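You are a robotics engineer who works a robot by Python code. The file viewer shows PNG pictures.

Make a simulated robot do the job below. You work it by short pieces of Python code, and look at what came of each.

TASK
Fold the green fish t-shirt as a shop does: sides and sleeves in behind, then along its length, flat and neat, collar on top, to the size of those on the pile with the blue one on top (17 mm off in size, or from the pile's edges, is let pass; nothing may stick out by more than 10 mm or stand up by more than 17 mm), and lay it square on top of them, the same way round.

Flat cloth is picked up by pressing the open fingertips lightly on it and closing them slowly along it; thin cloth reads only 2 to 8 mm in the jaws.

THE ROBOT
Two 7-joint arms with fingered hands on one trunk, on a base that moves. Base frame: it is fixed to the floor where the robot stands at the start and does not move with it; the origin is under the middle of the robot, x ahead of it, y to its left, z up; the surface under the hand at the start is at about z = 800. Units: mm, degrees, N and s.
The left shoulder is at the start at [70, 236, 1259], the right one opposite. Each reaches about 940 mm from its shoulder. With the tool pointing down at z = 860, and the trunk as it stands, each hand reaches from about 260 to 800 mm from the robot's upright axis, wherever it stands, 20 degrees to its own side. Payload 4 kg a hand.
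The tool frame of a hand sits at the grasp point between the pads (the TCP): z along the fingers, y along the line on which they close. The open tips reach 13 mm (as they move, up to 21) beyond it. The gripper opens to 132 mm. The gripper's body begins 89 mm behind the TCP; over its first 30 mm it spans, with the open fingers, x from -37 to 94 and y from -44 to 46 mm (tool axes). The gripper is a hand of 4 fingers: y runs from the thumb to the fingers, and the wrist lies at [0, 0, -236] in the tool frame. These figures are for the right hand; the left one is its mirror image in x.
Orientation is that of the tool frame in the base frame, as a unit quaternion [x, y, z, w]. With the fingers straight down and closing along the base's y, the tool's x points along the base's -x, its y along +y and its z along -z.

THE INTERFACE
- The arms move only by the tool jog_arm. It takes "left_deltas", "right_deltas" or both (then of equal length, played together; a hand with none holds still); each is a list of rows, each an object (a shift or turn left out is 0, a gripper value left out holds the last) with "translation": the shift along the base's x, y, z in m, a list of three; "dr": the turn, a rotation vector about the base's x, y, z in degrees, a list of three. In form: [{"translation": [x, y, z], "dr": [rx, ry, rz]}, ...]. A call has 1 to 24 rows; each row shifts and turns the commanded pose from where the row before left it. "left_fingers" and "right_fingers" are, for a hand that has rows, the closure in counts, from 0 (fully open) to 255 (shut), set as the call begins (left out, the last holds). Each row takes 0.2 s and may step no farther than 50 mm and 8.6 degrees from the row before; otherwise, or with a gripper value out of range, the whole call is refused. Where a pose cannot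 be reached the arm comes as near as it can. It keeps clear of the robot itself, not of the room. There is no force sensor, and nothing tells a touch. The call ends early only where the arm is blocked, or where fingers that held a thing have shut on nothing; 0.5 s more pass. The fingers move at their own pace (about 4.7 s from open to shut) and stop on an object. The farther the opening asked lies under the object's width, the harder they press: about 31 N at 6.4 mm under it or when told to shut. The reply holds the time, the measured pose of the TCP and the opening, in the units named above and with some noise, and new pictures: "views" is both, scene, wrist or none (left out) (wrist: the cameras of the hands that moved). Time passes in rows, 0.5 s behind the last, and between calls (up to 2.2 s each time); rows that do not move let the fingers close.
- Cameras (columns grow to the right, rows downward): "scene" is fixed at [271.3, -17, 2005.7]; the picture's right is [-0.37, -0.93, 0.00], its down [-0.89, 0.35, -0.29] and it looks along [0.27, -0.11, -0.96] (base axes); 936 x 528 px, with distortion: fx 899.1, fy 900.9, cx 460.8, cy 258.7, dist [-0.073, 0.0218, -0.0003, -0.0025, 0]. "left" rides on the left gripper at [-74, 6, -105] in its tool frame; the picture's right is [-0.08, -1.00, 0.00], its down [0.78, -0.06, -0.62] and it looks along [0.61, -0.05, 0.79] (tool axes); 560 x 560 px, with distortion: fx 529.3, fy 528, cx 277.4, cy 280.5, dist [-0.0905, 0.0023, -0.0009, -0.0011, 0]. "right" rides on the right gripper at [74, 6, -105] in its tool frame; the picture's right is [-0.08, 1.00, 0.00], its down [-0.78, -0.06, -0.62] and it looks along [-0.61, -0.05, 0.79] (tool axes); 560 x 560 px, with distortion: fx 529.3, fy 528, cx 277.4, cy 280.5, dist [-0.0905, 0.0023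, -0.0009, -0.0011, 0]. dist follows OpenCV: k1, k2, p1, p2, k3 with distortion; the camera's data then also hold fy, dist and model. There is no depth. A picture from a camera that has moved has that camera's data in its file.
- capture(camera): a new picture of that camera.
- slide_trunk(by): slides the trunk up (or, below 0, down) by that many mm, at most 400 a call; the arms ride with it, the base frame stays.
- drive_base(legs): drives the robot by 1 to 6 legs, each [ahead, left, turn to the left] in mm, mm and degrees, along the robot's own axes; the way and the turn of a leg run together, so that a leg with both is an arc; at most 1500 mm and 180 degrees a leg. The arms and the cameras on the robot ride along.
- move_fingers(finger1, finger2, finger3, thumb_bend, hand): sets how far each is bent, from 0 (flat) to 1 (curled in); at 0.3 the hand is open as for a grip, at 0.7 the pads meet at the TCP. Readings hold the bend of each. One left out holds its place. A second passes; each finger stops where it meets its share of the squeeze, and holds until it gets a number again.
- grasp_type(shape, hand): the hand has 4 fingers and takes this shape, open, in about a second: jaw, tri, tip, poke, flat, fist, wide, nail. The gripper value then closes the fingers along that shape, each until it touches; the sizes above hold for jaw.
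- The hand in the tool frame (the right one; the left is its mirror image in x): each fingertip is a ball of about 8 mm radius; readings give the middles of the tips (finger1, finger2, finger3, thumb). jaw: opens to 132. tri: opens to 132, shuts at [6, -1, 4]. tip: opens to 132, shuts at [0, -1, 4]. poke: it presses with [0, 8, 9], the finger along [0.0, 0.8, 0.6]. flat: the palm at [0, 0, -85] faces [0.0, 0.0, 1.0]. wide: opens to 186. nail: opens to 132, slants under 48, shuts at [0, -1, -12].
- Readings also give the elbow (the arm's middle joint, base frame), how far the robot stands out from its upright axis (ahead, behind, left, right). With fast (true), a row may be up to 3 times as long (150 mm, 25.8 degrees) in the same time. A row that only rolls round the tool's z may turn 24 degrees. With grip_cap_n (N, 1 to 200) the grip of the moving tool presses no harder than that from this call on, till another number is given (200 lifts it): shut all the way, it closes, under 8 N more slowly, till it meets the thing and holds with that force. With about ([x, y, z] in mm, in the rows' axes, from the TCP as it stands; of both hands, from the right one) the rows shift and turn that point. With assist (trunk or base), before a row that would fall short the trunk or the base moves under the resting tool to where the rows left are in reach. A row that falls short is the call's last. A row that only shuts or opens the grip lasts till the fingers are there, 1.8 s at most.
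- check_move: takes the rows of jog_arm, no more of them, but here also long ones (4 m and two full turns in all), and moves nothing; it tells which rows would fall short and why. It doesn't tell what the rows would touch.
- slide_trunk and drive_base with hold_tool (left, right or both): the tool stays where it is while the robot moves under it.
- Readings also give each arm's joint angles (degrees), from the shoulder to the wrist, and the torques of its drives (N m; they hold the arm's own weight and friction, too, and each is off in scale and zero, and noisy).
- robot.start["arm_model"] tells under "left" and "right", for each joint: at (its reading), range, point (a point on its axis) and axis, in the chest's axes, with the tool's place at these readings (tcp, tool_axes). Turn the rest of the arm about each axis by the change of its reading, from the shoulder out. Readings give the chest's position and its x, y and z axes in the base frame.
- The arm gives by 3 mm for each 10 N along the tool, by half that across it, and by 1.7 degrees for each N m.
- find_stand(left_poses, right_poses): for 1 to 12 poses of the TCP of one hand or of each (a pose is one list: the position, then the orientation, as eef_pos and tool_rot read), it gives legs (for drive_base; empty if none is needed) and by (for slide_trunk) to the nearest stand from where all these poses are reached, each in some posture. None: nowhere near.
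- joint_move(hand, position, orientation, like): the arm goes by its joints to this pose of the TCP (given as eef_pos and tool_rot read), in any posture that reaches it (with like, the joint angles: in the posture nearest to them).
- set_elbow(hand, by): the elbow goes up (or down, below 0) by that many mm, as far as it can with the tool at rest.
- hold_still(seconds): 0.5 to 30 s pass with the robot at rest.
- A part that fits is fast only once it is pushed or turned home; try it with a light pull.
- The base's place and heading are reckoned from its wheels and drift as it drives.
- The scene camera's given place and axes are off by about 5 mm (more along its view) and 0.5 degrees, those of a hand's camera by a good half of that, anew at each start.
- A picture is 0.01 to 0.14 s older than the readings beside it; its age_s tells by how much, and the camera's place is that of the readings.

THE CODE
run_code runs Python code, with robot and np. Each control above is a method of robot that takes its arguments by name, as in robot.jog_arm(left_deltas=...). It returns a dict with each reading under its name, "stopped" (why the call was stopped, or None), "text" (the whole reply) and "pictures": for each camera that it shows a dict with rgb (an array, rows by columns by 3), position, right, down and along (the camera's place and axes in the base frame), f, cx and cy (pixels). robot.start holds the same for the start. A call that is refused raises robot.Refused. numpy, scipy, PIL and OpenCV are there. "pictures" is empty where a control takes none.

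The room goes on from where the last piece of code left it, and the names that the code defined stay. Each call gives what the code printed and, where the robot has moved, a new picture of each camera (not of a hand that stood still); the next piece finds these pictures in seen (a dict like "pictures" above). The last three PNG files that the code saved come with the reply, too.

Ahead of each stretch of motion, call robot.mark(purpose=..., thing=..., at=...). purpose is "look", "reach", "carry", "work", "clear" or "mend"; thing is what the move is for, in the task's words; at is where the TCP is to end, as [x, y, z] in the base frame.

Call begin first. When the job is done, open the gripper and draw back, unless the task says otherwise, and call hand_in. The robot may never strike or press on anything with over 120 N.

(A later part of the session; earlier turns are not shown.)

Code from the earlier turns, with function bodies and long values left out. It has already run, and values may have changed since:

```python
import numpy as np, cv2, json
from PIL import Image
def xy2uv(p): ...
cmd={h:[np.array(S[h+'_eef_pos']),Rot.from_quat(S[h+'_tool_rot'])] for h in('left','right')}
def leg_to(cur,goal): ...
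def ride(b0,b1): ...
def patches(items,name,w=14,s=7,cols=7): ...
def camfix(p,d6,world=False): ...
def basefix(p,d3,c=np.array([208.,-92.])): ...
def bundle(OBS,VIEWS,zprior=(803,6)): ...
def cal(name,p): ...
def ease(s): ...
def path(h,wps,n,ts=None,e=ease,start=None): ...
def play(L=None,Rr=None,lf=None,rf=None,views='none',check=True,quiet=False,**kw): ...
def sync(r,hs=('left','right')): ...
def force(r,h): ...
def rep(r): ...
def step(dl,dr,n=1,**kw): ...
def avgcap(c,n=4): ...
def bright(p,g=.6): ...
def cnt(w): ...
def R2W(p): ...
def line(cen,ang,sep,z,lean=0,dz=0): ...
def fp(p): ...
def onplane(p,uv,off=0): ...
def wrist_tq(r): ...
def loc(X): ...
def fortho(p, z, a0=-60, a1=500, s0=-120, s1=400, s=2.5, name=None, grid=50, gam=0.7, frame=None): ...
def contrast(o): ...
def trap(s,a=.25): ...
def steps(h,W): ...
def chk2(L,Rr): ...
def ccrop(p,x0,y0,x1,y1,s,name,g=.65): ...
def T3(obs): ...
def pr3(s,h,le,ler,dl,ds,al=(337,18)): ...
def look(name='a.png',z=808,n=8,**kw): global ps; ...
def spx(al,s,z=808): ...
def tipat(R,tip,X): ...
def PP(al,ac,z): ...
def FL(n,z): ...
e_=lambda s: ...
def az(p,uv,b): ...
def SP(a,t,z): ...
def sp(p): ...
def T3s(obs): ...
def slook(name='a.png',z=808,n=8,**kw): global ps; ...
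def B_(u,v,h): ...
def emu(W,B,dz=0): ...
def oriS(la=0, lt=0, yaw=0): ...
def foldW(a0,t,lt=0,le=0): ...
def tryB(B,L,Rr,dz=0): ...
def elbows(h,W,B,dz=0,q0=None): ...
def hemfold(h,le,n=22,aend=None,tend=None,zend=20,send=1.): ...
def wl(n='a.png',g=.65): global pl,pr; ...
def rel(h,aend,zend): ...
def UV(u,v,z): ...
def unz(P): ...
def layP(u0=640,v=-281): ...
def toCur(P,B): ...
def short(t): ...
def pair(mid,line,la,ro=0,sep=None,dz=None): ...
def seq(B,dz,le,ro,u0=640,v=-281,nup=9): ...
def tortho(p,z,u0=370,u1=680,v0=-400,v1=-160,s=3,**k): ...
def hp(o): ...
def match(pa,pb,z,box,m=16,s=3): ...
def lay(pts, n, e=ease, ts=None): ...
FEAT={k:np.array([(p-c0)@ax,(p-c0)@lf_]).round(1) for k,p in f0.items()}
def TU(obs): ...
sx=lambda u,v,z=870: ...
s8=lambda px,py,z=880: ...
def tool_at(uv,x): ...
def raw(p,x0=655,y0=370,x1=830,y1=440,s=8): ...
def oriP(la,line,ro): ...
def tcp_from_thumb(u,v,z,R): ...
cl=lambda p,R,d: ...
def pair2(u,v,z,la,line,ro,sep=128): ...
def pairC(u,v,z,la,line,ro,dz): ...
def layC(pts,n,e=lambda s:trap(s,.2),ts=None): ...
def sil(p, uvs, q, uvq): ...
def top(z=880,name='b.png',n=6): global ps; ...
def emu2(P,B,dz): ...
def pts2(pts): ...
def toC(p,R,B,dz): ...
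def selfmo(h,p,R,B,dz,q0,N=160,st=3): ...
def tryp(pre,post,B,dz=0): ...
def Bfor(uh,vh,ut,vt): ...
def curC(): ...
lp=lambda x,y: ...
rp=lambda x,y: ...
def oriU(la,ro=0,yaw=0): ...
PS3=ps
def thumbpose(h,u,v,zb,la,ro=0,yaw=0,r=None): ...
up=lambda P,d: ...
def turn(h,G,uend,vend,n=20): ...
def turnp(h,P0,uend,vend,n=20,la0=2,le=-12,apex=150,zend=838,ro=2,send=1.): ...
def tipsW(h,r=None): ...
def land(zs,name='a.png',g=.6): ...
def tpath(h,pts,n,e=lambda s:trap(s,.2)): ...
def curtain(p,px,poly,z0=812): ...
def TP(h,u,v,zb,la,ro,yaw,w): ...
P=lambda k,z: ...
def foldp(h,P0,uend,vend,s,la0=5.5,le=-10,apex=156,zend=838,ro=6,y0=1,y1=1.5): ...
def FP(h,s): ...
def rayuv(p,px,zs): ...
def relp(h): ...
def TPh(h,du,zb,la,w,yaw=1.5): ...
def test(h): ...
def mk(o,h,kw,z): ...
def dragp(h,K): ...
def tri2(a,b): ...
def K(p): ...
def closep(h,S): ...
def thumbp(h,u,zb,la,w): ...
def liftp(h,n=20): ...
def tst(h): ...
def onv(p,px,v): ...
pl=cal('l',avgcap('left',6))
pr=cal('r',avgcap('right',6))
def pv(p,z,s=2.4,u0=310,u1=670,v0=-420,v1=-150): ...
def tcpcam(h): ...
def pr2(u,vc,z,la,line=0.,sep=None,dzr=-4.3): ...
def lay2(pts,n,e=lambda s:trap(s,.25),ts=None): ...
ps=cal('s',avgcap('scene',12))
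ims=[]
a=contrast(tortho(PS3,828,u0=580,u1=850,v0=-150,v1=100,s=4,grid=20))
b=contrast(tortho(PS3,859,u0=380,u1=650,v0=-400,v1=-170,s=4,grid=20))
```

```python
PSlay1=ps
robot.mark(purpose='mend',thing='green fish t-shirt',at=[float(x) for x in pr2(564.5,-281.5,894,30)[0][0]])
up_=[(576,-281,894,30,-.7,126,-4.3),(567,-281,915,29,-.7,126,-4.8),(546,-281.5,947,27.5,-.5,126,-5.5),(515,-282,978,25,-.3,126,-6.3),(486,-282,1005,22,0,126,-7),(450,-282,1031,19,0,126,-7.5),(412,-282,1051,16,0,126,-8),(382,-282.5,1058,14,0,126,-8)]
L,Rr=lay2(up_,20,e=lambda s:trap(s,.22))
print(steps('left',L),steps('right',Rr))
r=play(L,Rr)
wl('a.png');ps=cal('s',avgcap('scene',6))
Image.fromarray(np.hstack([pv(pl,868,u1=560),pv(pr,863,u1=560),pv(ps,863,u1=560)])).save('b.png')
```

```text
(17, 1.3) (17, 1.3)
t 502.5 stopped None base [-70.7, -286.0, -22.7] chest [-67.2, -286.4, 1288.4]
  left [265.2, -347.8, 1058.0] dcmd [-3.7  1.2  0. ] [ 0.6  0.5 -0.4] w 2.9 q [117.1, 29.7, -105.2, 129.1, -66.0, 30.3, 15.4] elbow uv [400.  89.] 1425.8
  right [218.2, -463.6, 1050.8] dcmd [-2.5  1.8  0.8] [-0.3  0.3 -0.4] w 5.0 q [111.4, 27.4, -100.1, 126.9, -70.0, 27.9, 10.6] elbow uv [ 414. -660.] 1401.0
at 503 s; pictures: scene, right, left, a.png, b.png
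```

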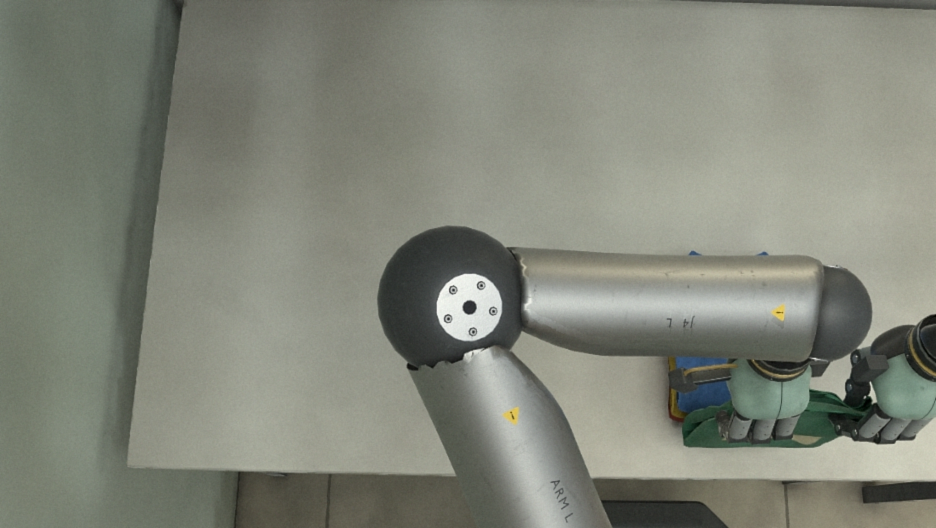

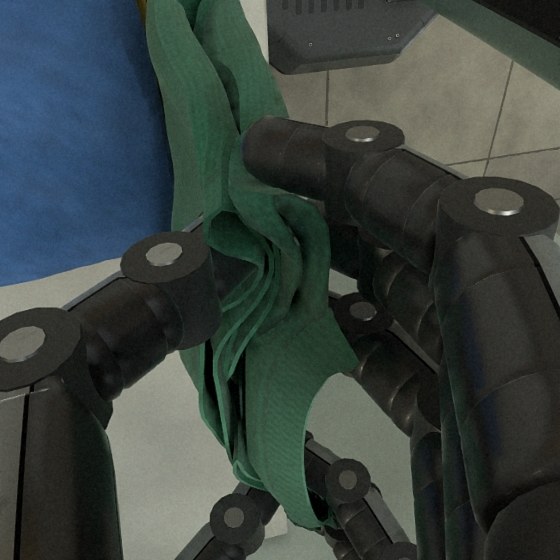

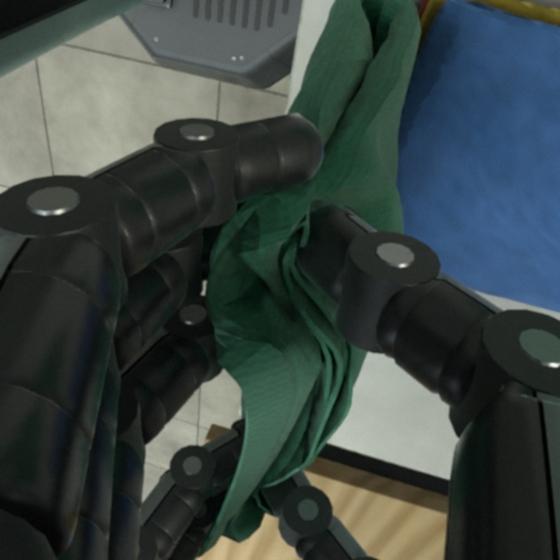

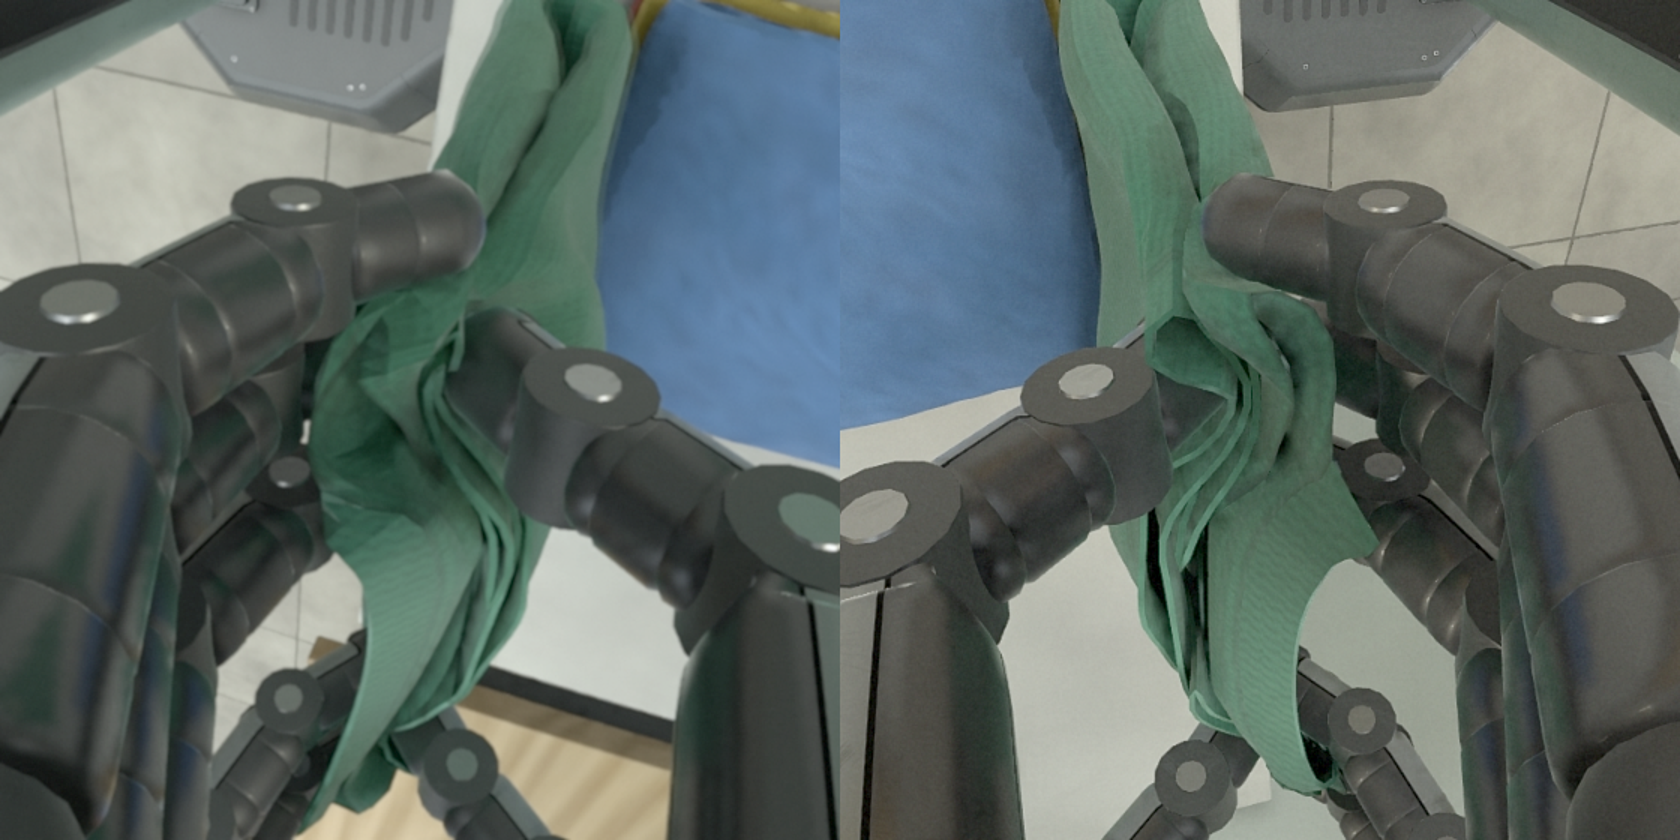

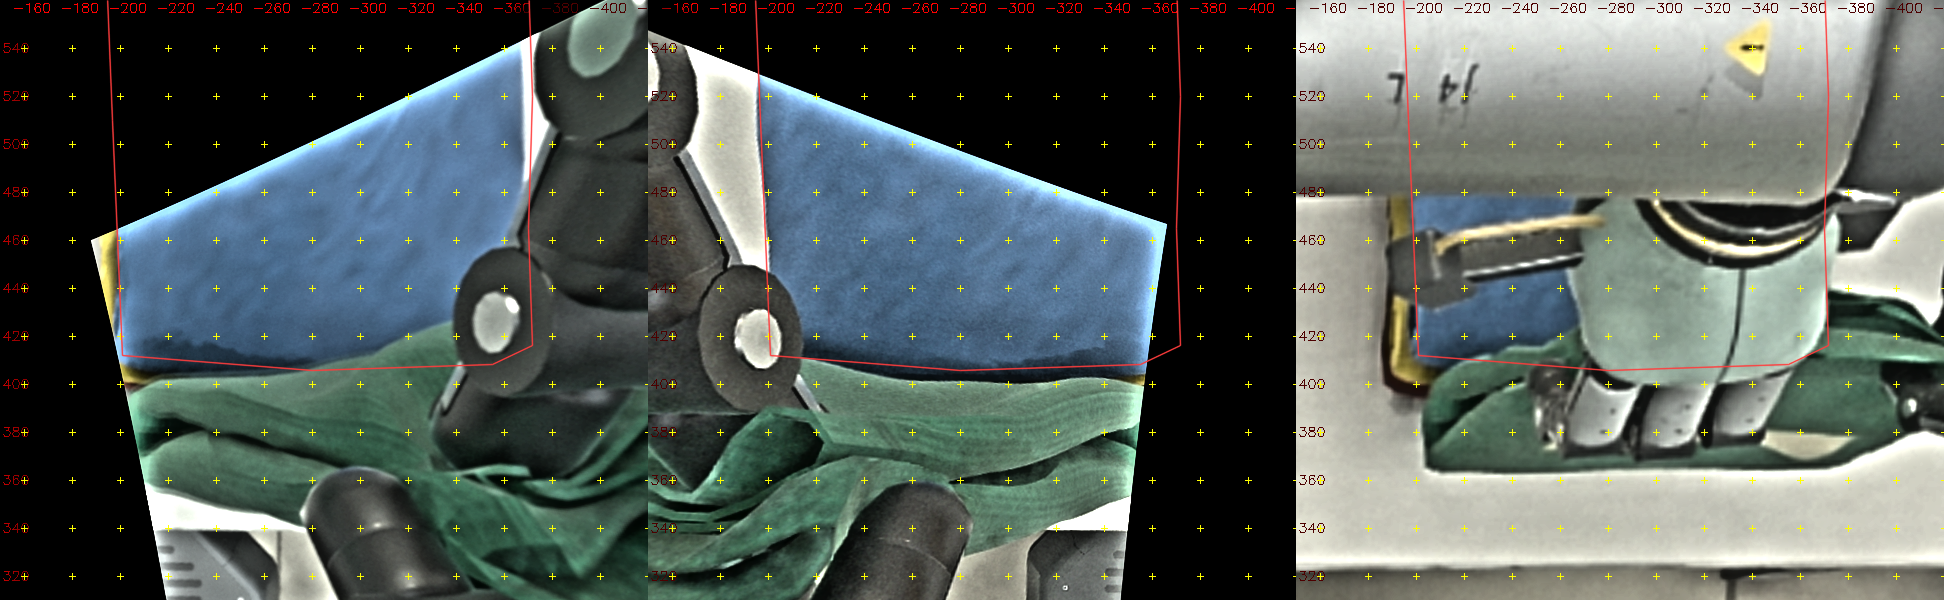

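```python
dn=[(382,-282.5,1058,14,0,126,-8),(398,-282.5,1053,15,0,126,-8),(412,-282.5,1042,16.5,0,126,-8),(441,-282.5,1026,19,-.3,126,-7.6),(474,-282.5,1003,22,-.7,126,-7),(501,-282,977,25,-1.1,126,-6.4)]
L,Rr=lay2(dn,15,e=lambda s:trap(s,.22))
print(steps('left',L),steps('right',Rr))
r=play(L,Rr)
wl('a.png');ps=cal('s',avgcap('scene',8))
Image.fromarray(pv(ps,875,s=4,u0=370,u1=600,v0=-410,v1=-170)).save('b.png')
```

```text
(13, 1.0) (12, 1.0)
t 506.4 stopped None base [-70.7, -286.0, -22.7] chest [-66.0, -286.8, 1288.4]
  left [376.3, -393.0, 977.7] dcmd [-3.9  1.5  0.7] [0.2 0.1 0. ] w 2.9 q [107.6, 16.7, -120.2, 91.9, -67.1, 41.0, -13.9] elbow uv [444.  17.] 1376.9
  right [327.3, -507.9, 970.9] dcmd [-2.4  2.1  0.3] [-0.6 -0.1  0. ] w 5.0 q [103.2, 16.0, -114.6, 89.7, -70.8, 37.8, -18.1] elbow uv [ 447. -596.] 1353.8
at 506 s; pictures: scene, right, left, a.png, b.png
```

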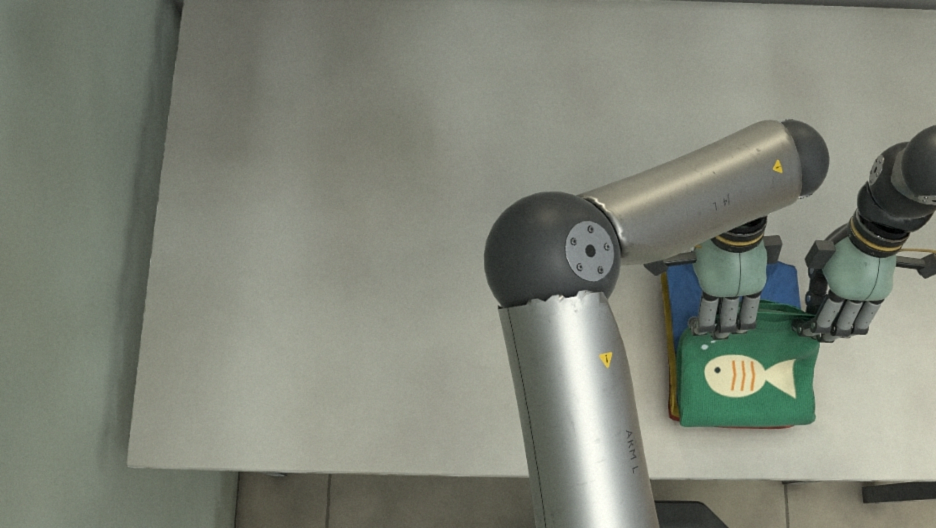

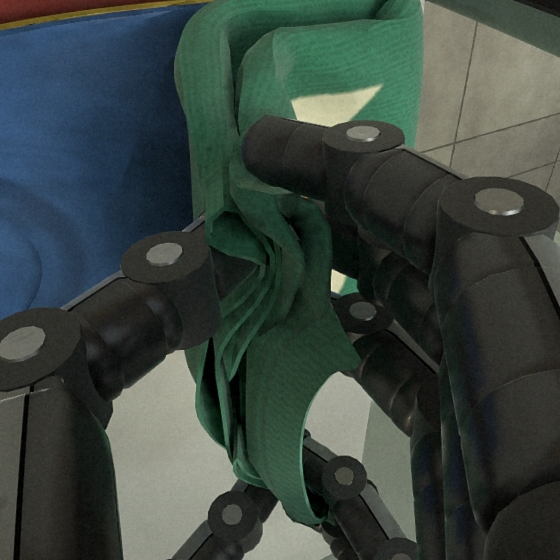

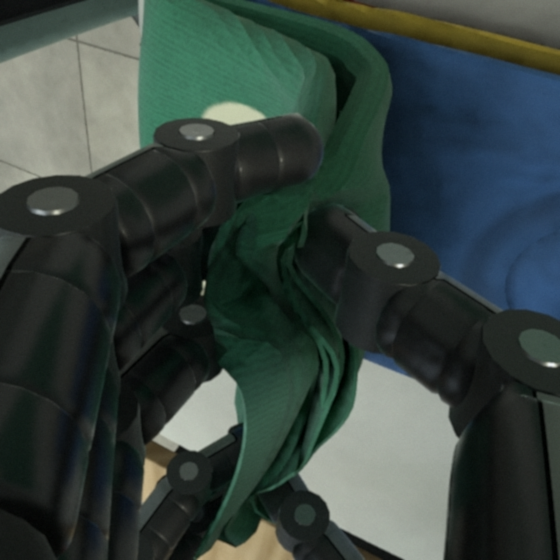

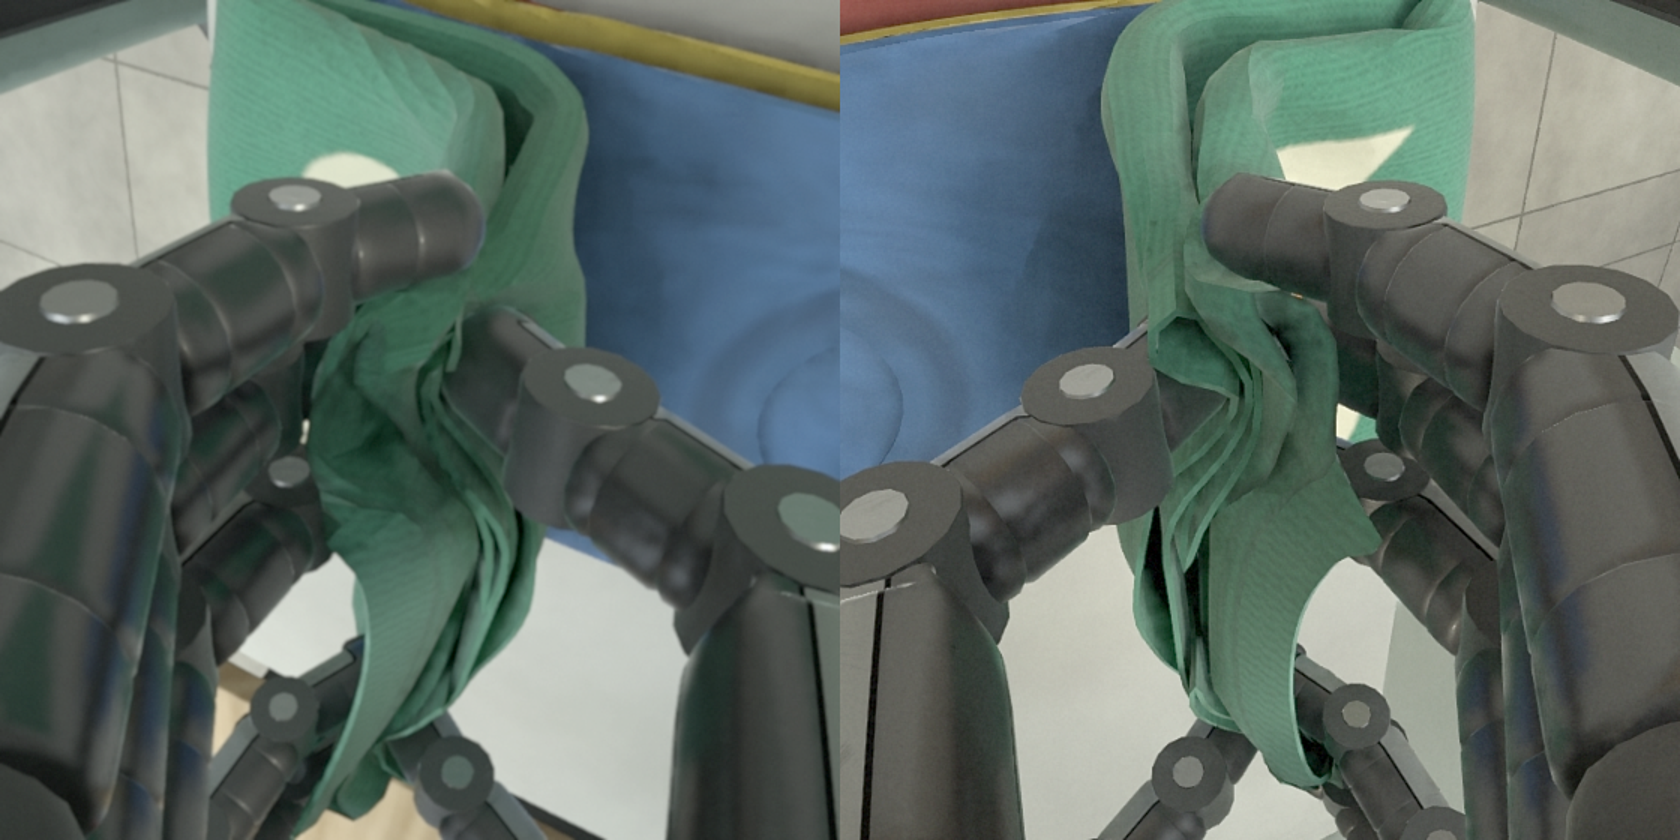

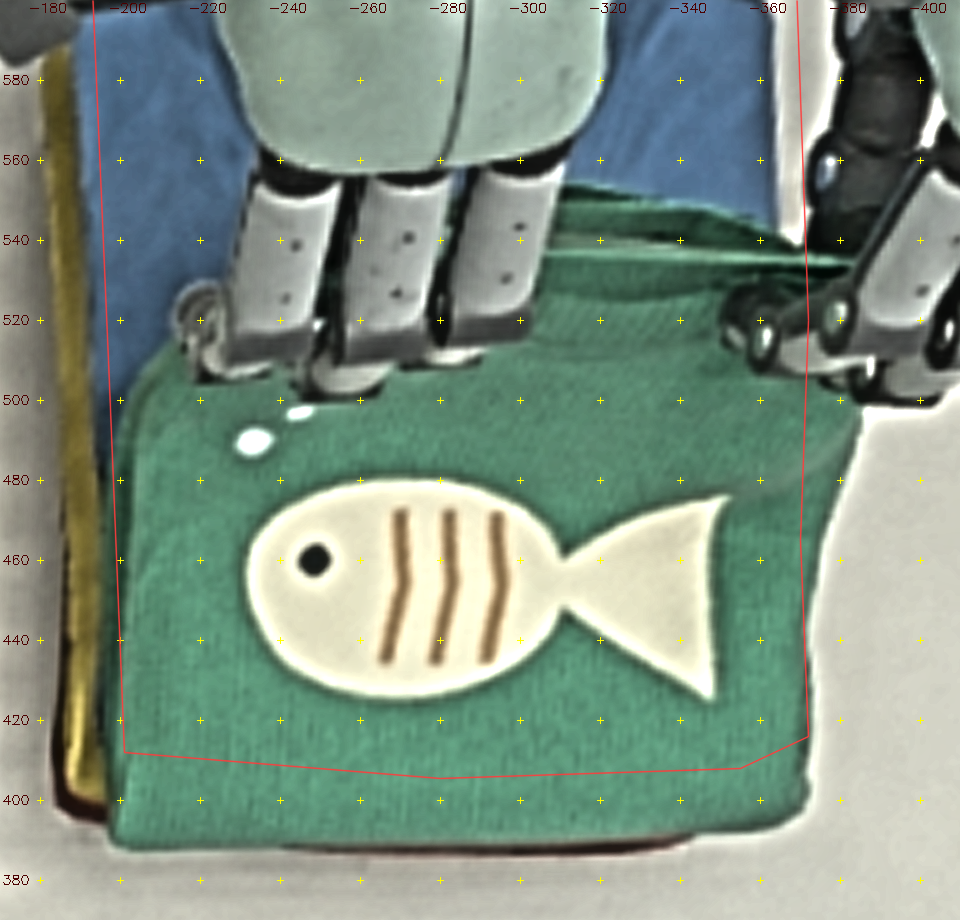

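```python
dn=[(501,-282,977,25,-1.1,126,-6.4),(528,-281.5,947,27.5,-1.3,126,-5.6),(550,-281,915,29.5,-1.5,126,-4.8),(563.5,-281,893,30,-1.6,126,-4.3)]
L,Rr=lay2(dn,9,e=lambda s:trap(s,.25))
r=play(L,Rr)
wl('a.png');ps=cal('s',avgcap('scene',10))
Image.fromarray(pv(ps,888,s=4,u0=380,u1=650,v0=-400,v1=-170)).save('b.png')
for h in cmd:
    T=tipsW(h);print(h,[ (xy2uv(t).round(1),round(t[2]-8,1)) for t in T])
```

```text
t 508.7 stopped None base [-70.7, -286.0, -22.7] chest [-65.9, -286.6, 1288.4]
  left [435.7, -416.5, 894.1] dcmd [-3.1  1.2  1.1] [-0.   0.  -0.2] w 2.9 q [96.9, 0.7, -135.4, 59.6, -65.5, 55.7, -30.9] elbow uv [462. -75.] 1308.1
  right [385.9, -530.6, 890.2] dcmd [-1.4  2.2  1.5] [-0.1 -0.1 -0.1] w 4.8 q [93.9, -0.1, -130.2, 56.0, -69.6, 53.4, -36.1] elbow uv [ 460. -504.] 1291.9
left [(array([ 558.7, -195. ]), 882.7), (array([ 549.5, -218.5]), 884.1), (array([ 559.6, -241.2]), 884.7), (array([ 571.3, -217.5]), 878.8)]
right [(array([ 555.3, -365.7]), 876.7), (array([ 548.5, -342.5]), 882.1), (array([ 555.8, -319.2]), 883.1), (array([ 569.5, -342.2]), 874.1)]
at 509 s; pictures: scene, right, left, a.png, b.png
```

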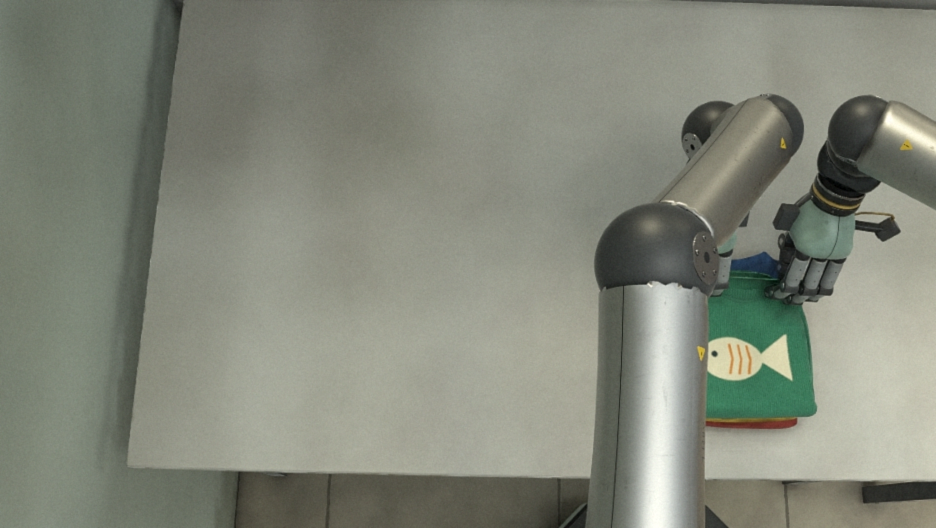

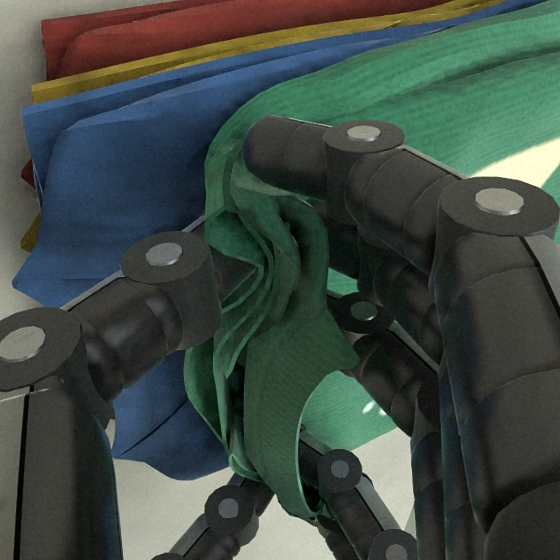

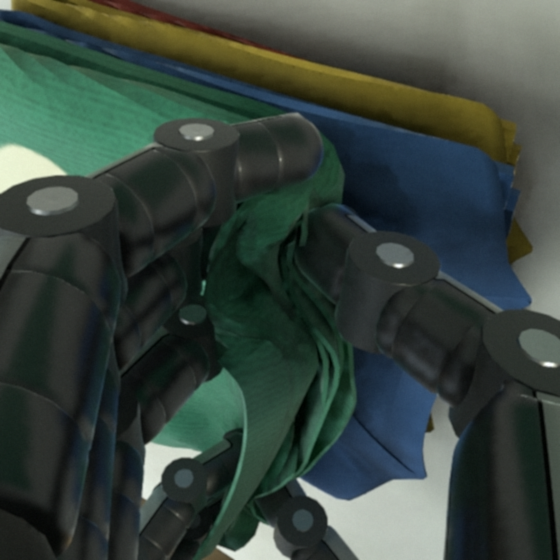

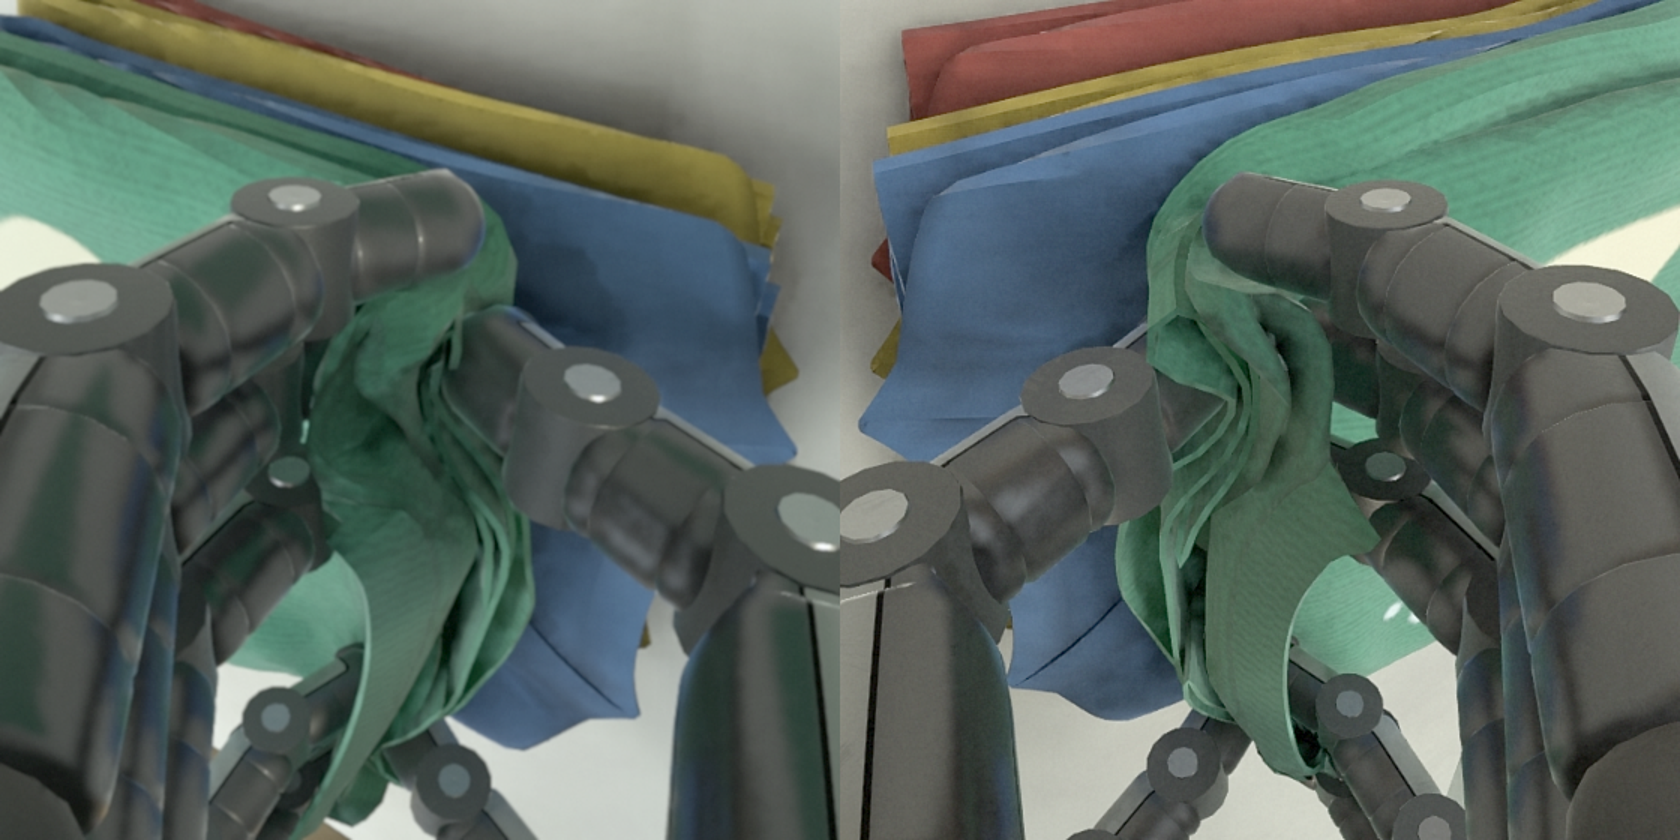

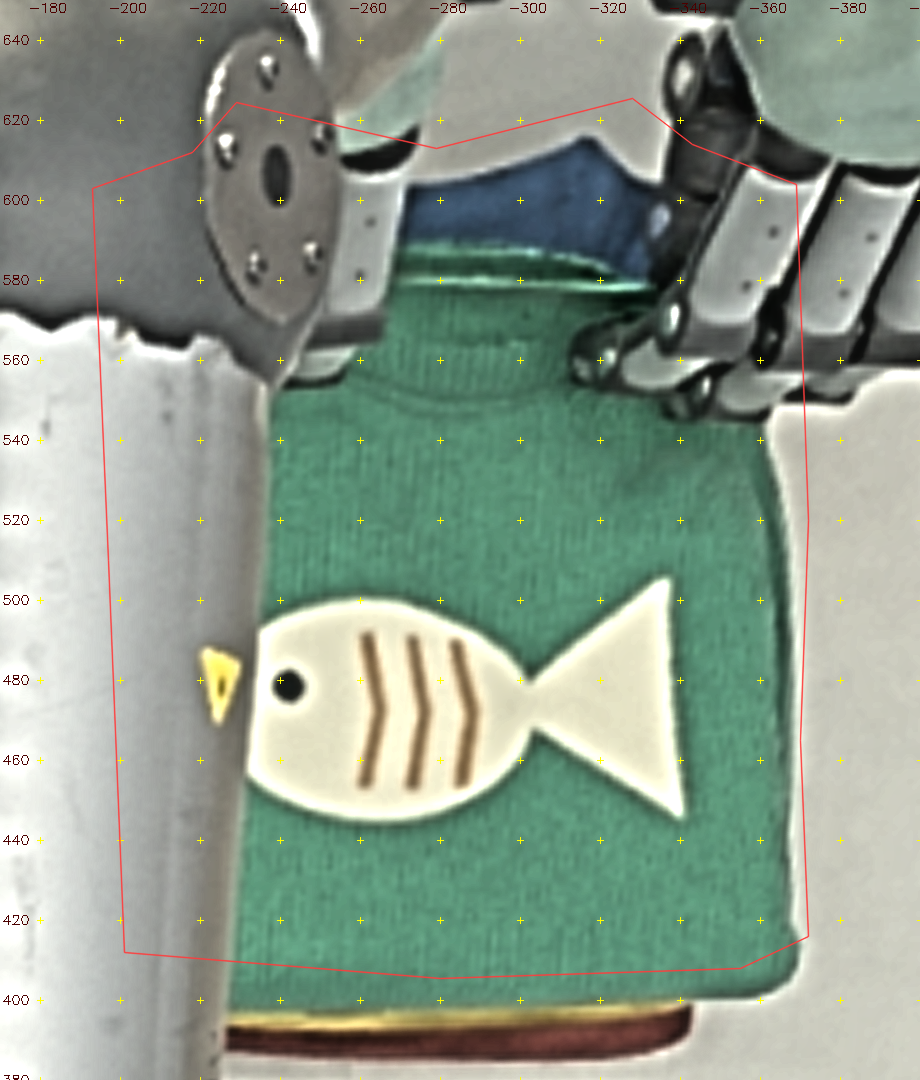

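```python
rel=[(563.5,893,30),(564.5,893.6,30),(566,894.5,30),(568.5,895.5,30),(572,896.5,30),(577,897,29.5),(583,897,29),(590,896.5,28),(596,896,27),(600,895.7,26.5),(601,895.5,26)]
P=[pr2(u,-281,z,la,-1.6) for u,z,la in rel];L=[p[0] for p in P];Rr=[p[1] for p in P]
print([round((p+R.apply([0,-26.5,3]))[2]-8,1) for p,R in L])
robot.mark(purpose='clear',thing='green fish t-shirt',at=[float(x) for x in pr2(650,-281,950,10)[0][0]])
r=play(L,Rr,lf=cnt(34),rf=cnt(34))
wl('a.png');ps=cal('s',avgcap('scene',10))
Image.fromarray(pv(ps,888,s=4,u0=380,u1=650,v0=-400,v1=-170)).save('b.png')
for h in cmd:
    T=tipsW(h);print(h,[ (xy2uv(t).round(1),round(t[2]-8,1)) for t in T])
```

```text
[869.2, 869.8, 870.7, 871.7, 872.7, 873.4, 873.6, 873.4, 873.3, 873.2, 873.2]
t 512.3 stopped None base [-70.7, -286.0, -22.7] chest [-65.5, -287.1, 1288.9]
  left [470.1, -431.4, 895.8] dcmd [-3.3  0.7  0.3] [ 0.4  0.3 -0.2] w 34.6 q [98.4, -3.2, -143.4, 54.7, -56.4, 60.9, -27.1] elbow uv [459. -94.] 1314.8
  right [420.4, -545.2, 892.0] dcmd [-1.6  1.9  0.8] [-0.   0.2  0. ] w 32.8 q [93.8, -4.5, -135.8, 47.4, -67.6, 57.7, -38.6] elbow uv [ 458. -478.] 1290.0
left [(array([ 574.1, -196.9]), 893.0), (array([ 574.6, -219.9]), 894.2), (array([ 575.8, -242.7]), 895.7), (array([ 621.4, -218. ]), 871.8)]
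right [(array([ 570.2, -366.2]), 887.6), (array([ 572.8, -342.7]), 890.8), (array([ 572.9, -320.4]), 894.1), (array([ 619.7, -342.3]), 868.8)]
at 512 s; pictures: scene, right, left, a.png, b.png
```

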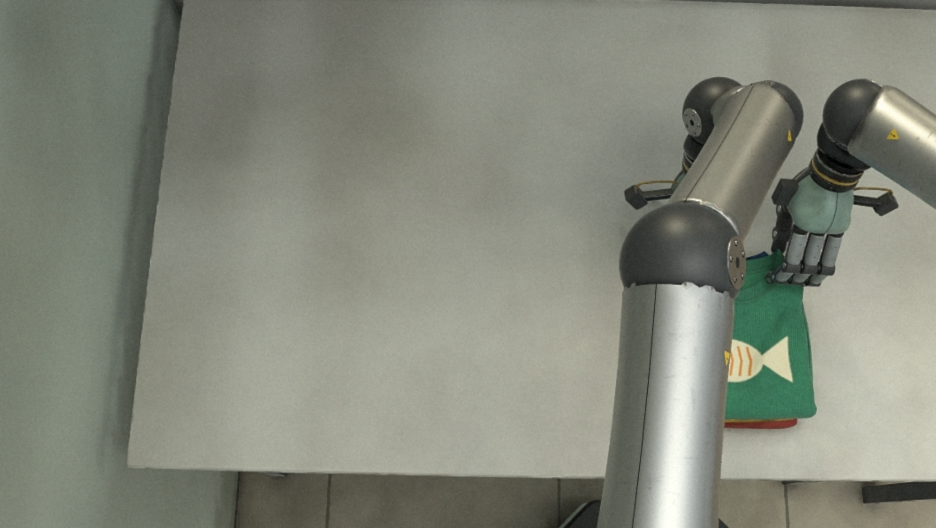

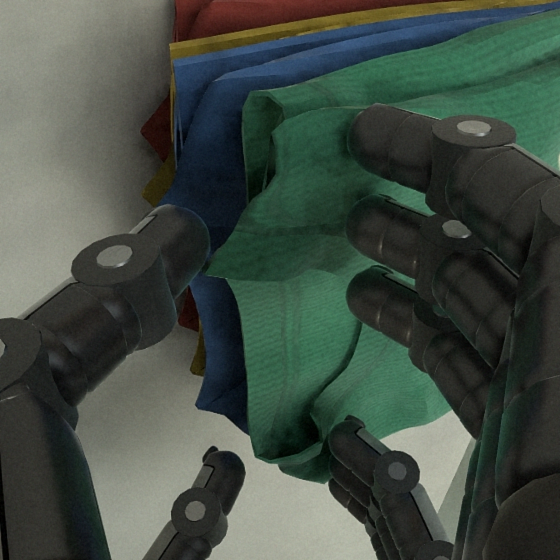

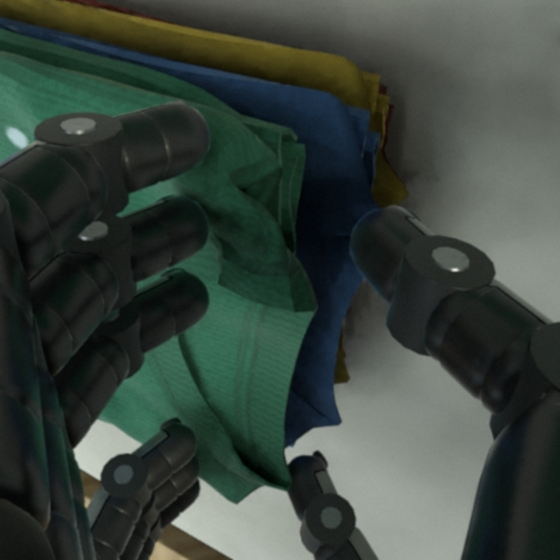

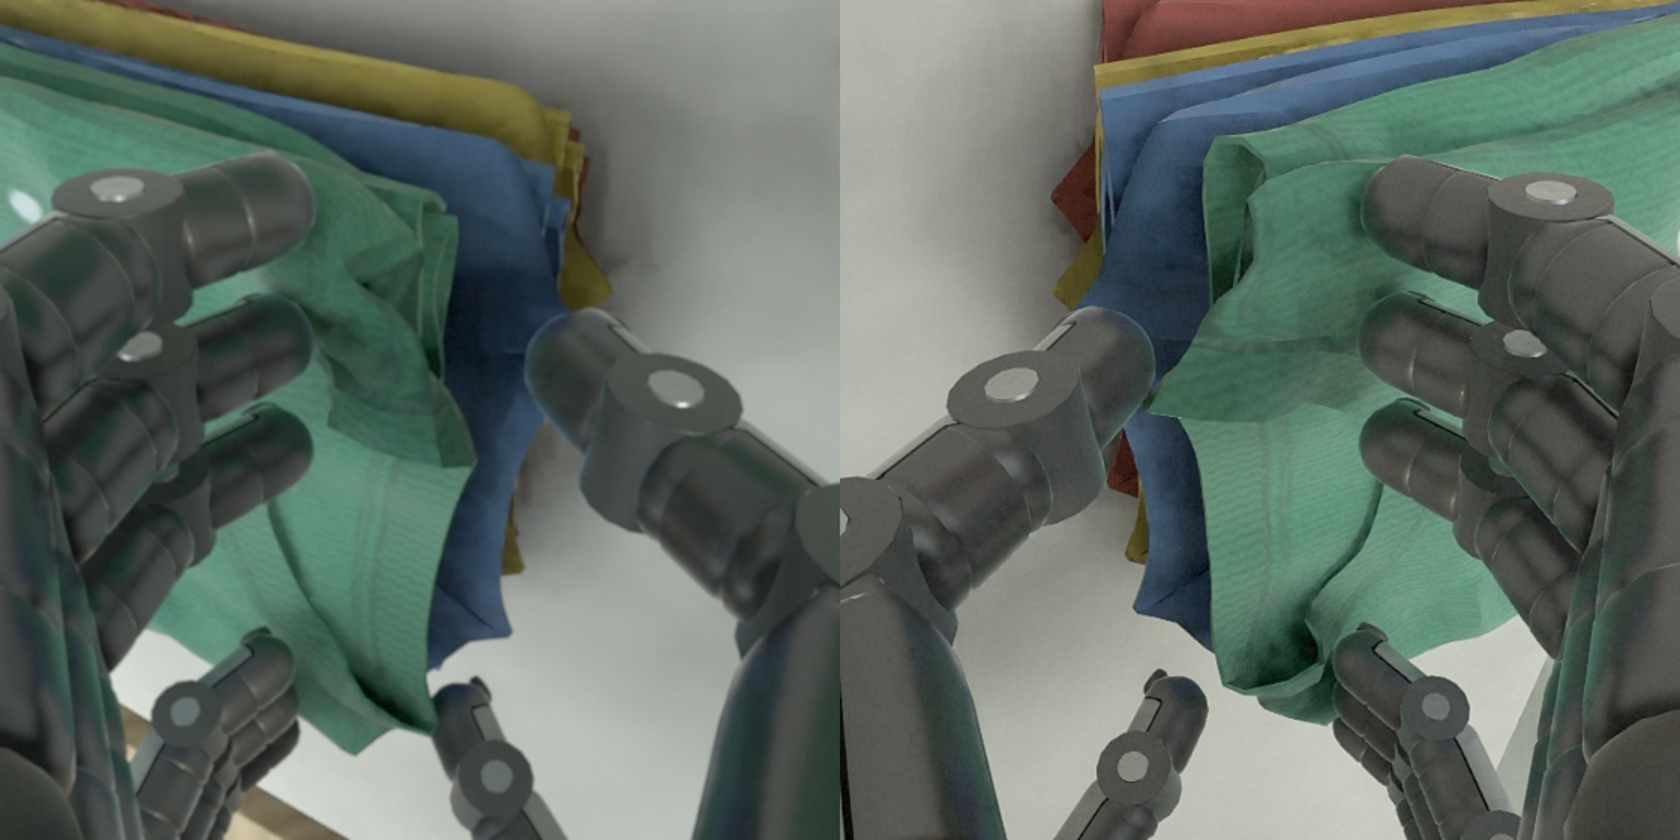

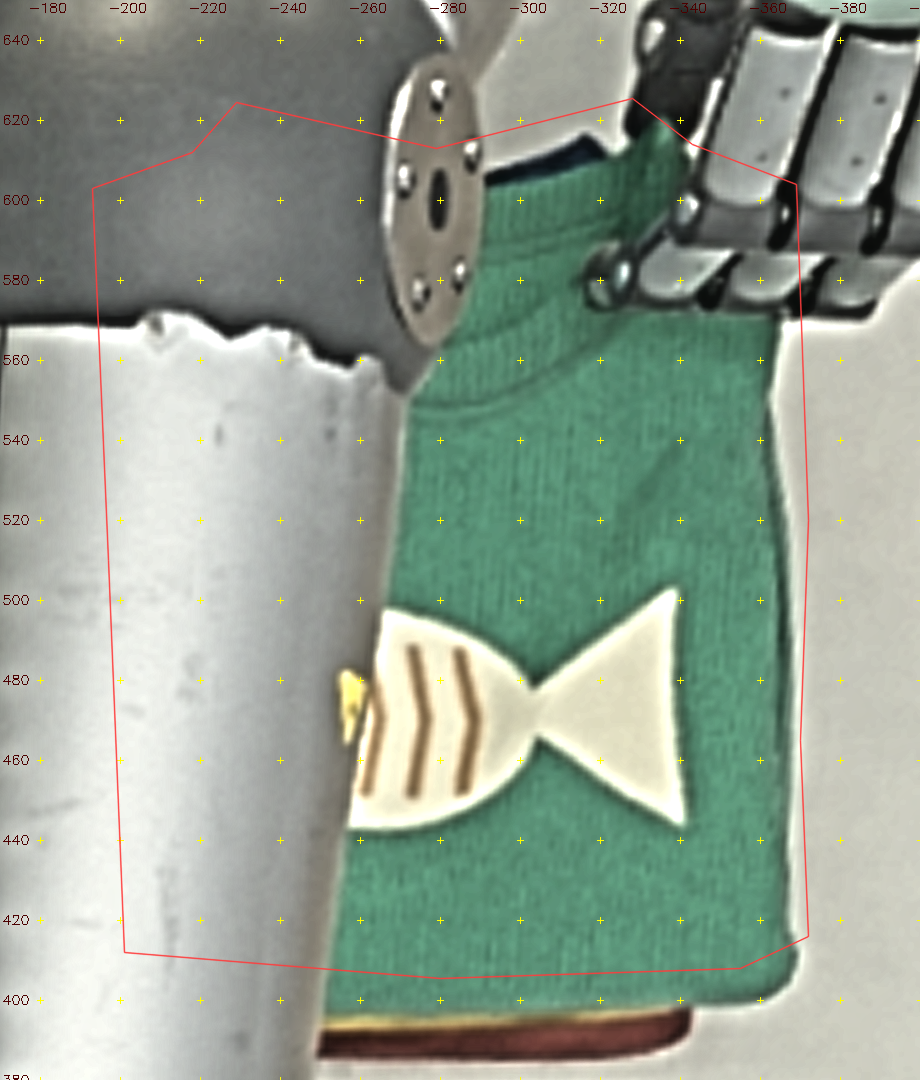

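```python
pl=cal('l',avgcap('left',10));pr=cal('r',avgcap('right',10))
PL11,PR11,PS11=pl,pr,ps
a=Image.fromarray(bright(pl,.5)['rgb']).crop((150,60,390,520)).resize((720,1380),Image.BICUBIC)
b=Image.fromarray(bright(pr,.5)['rgb']).crop((170,60,410,520)).resize((720,1380),Image.BICUBIC)
Image.fromarray(contrast(np.hstack([np.array(a),np.array(b)]))).save('a.png')
Image.fromarray(np.vstack([pv(pl,885,s=5,u0=540,u1=650,v0=-400,v1=-170),pv(pr,881,s=5,u0=540,u1=650,v0=-400,v1=-170)])).save('b.png')
```

```text
at 512 s; pictures: a.png, b.png
```

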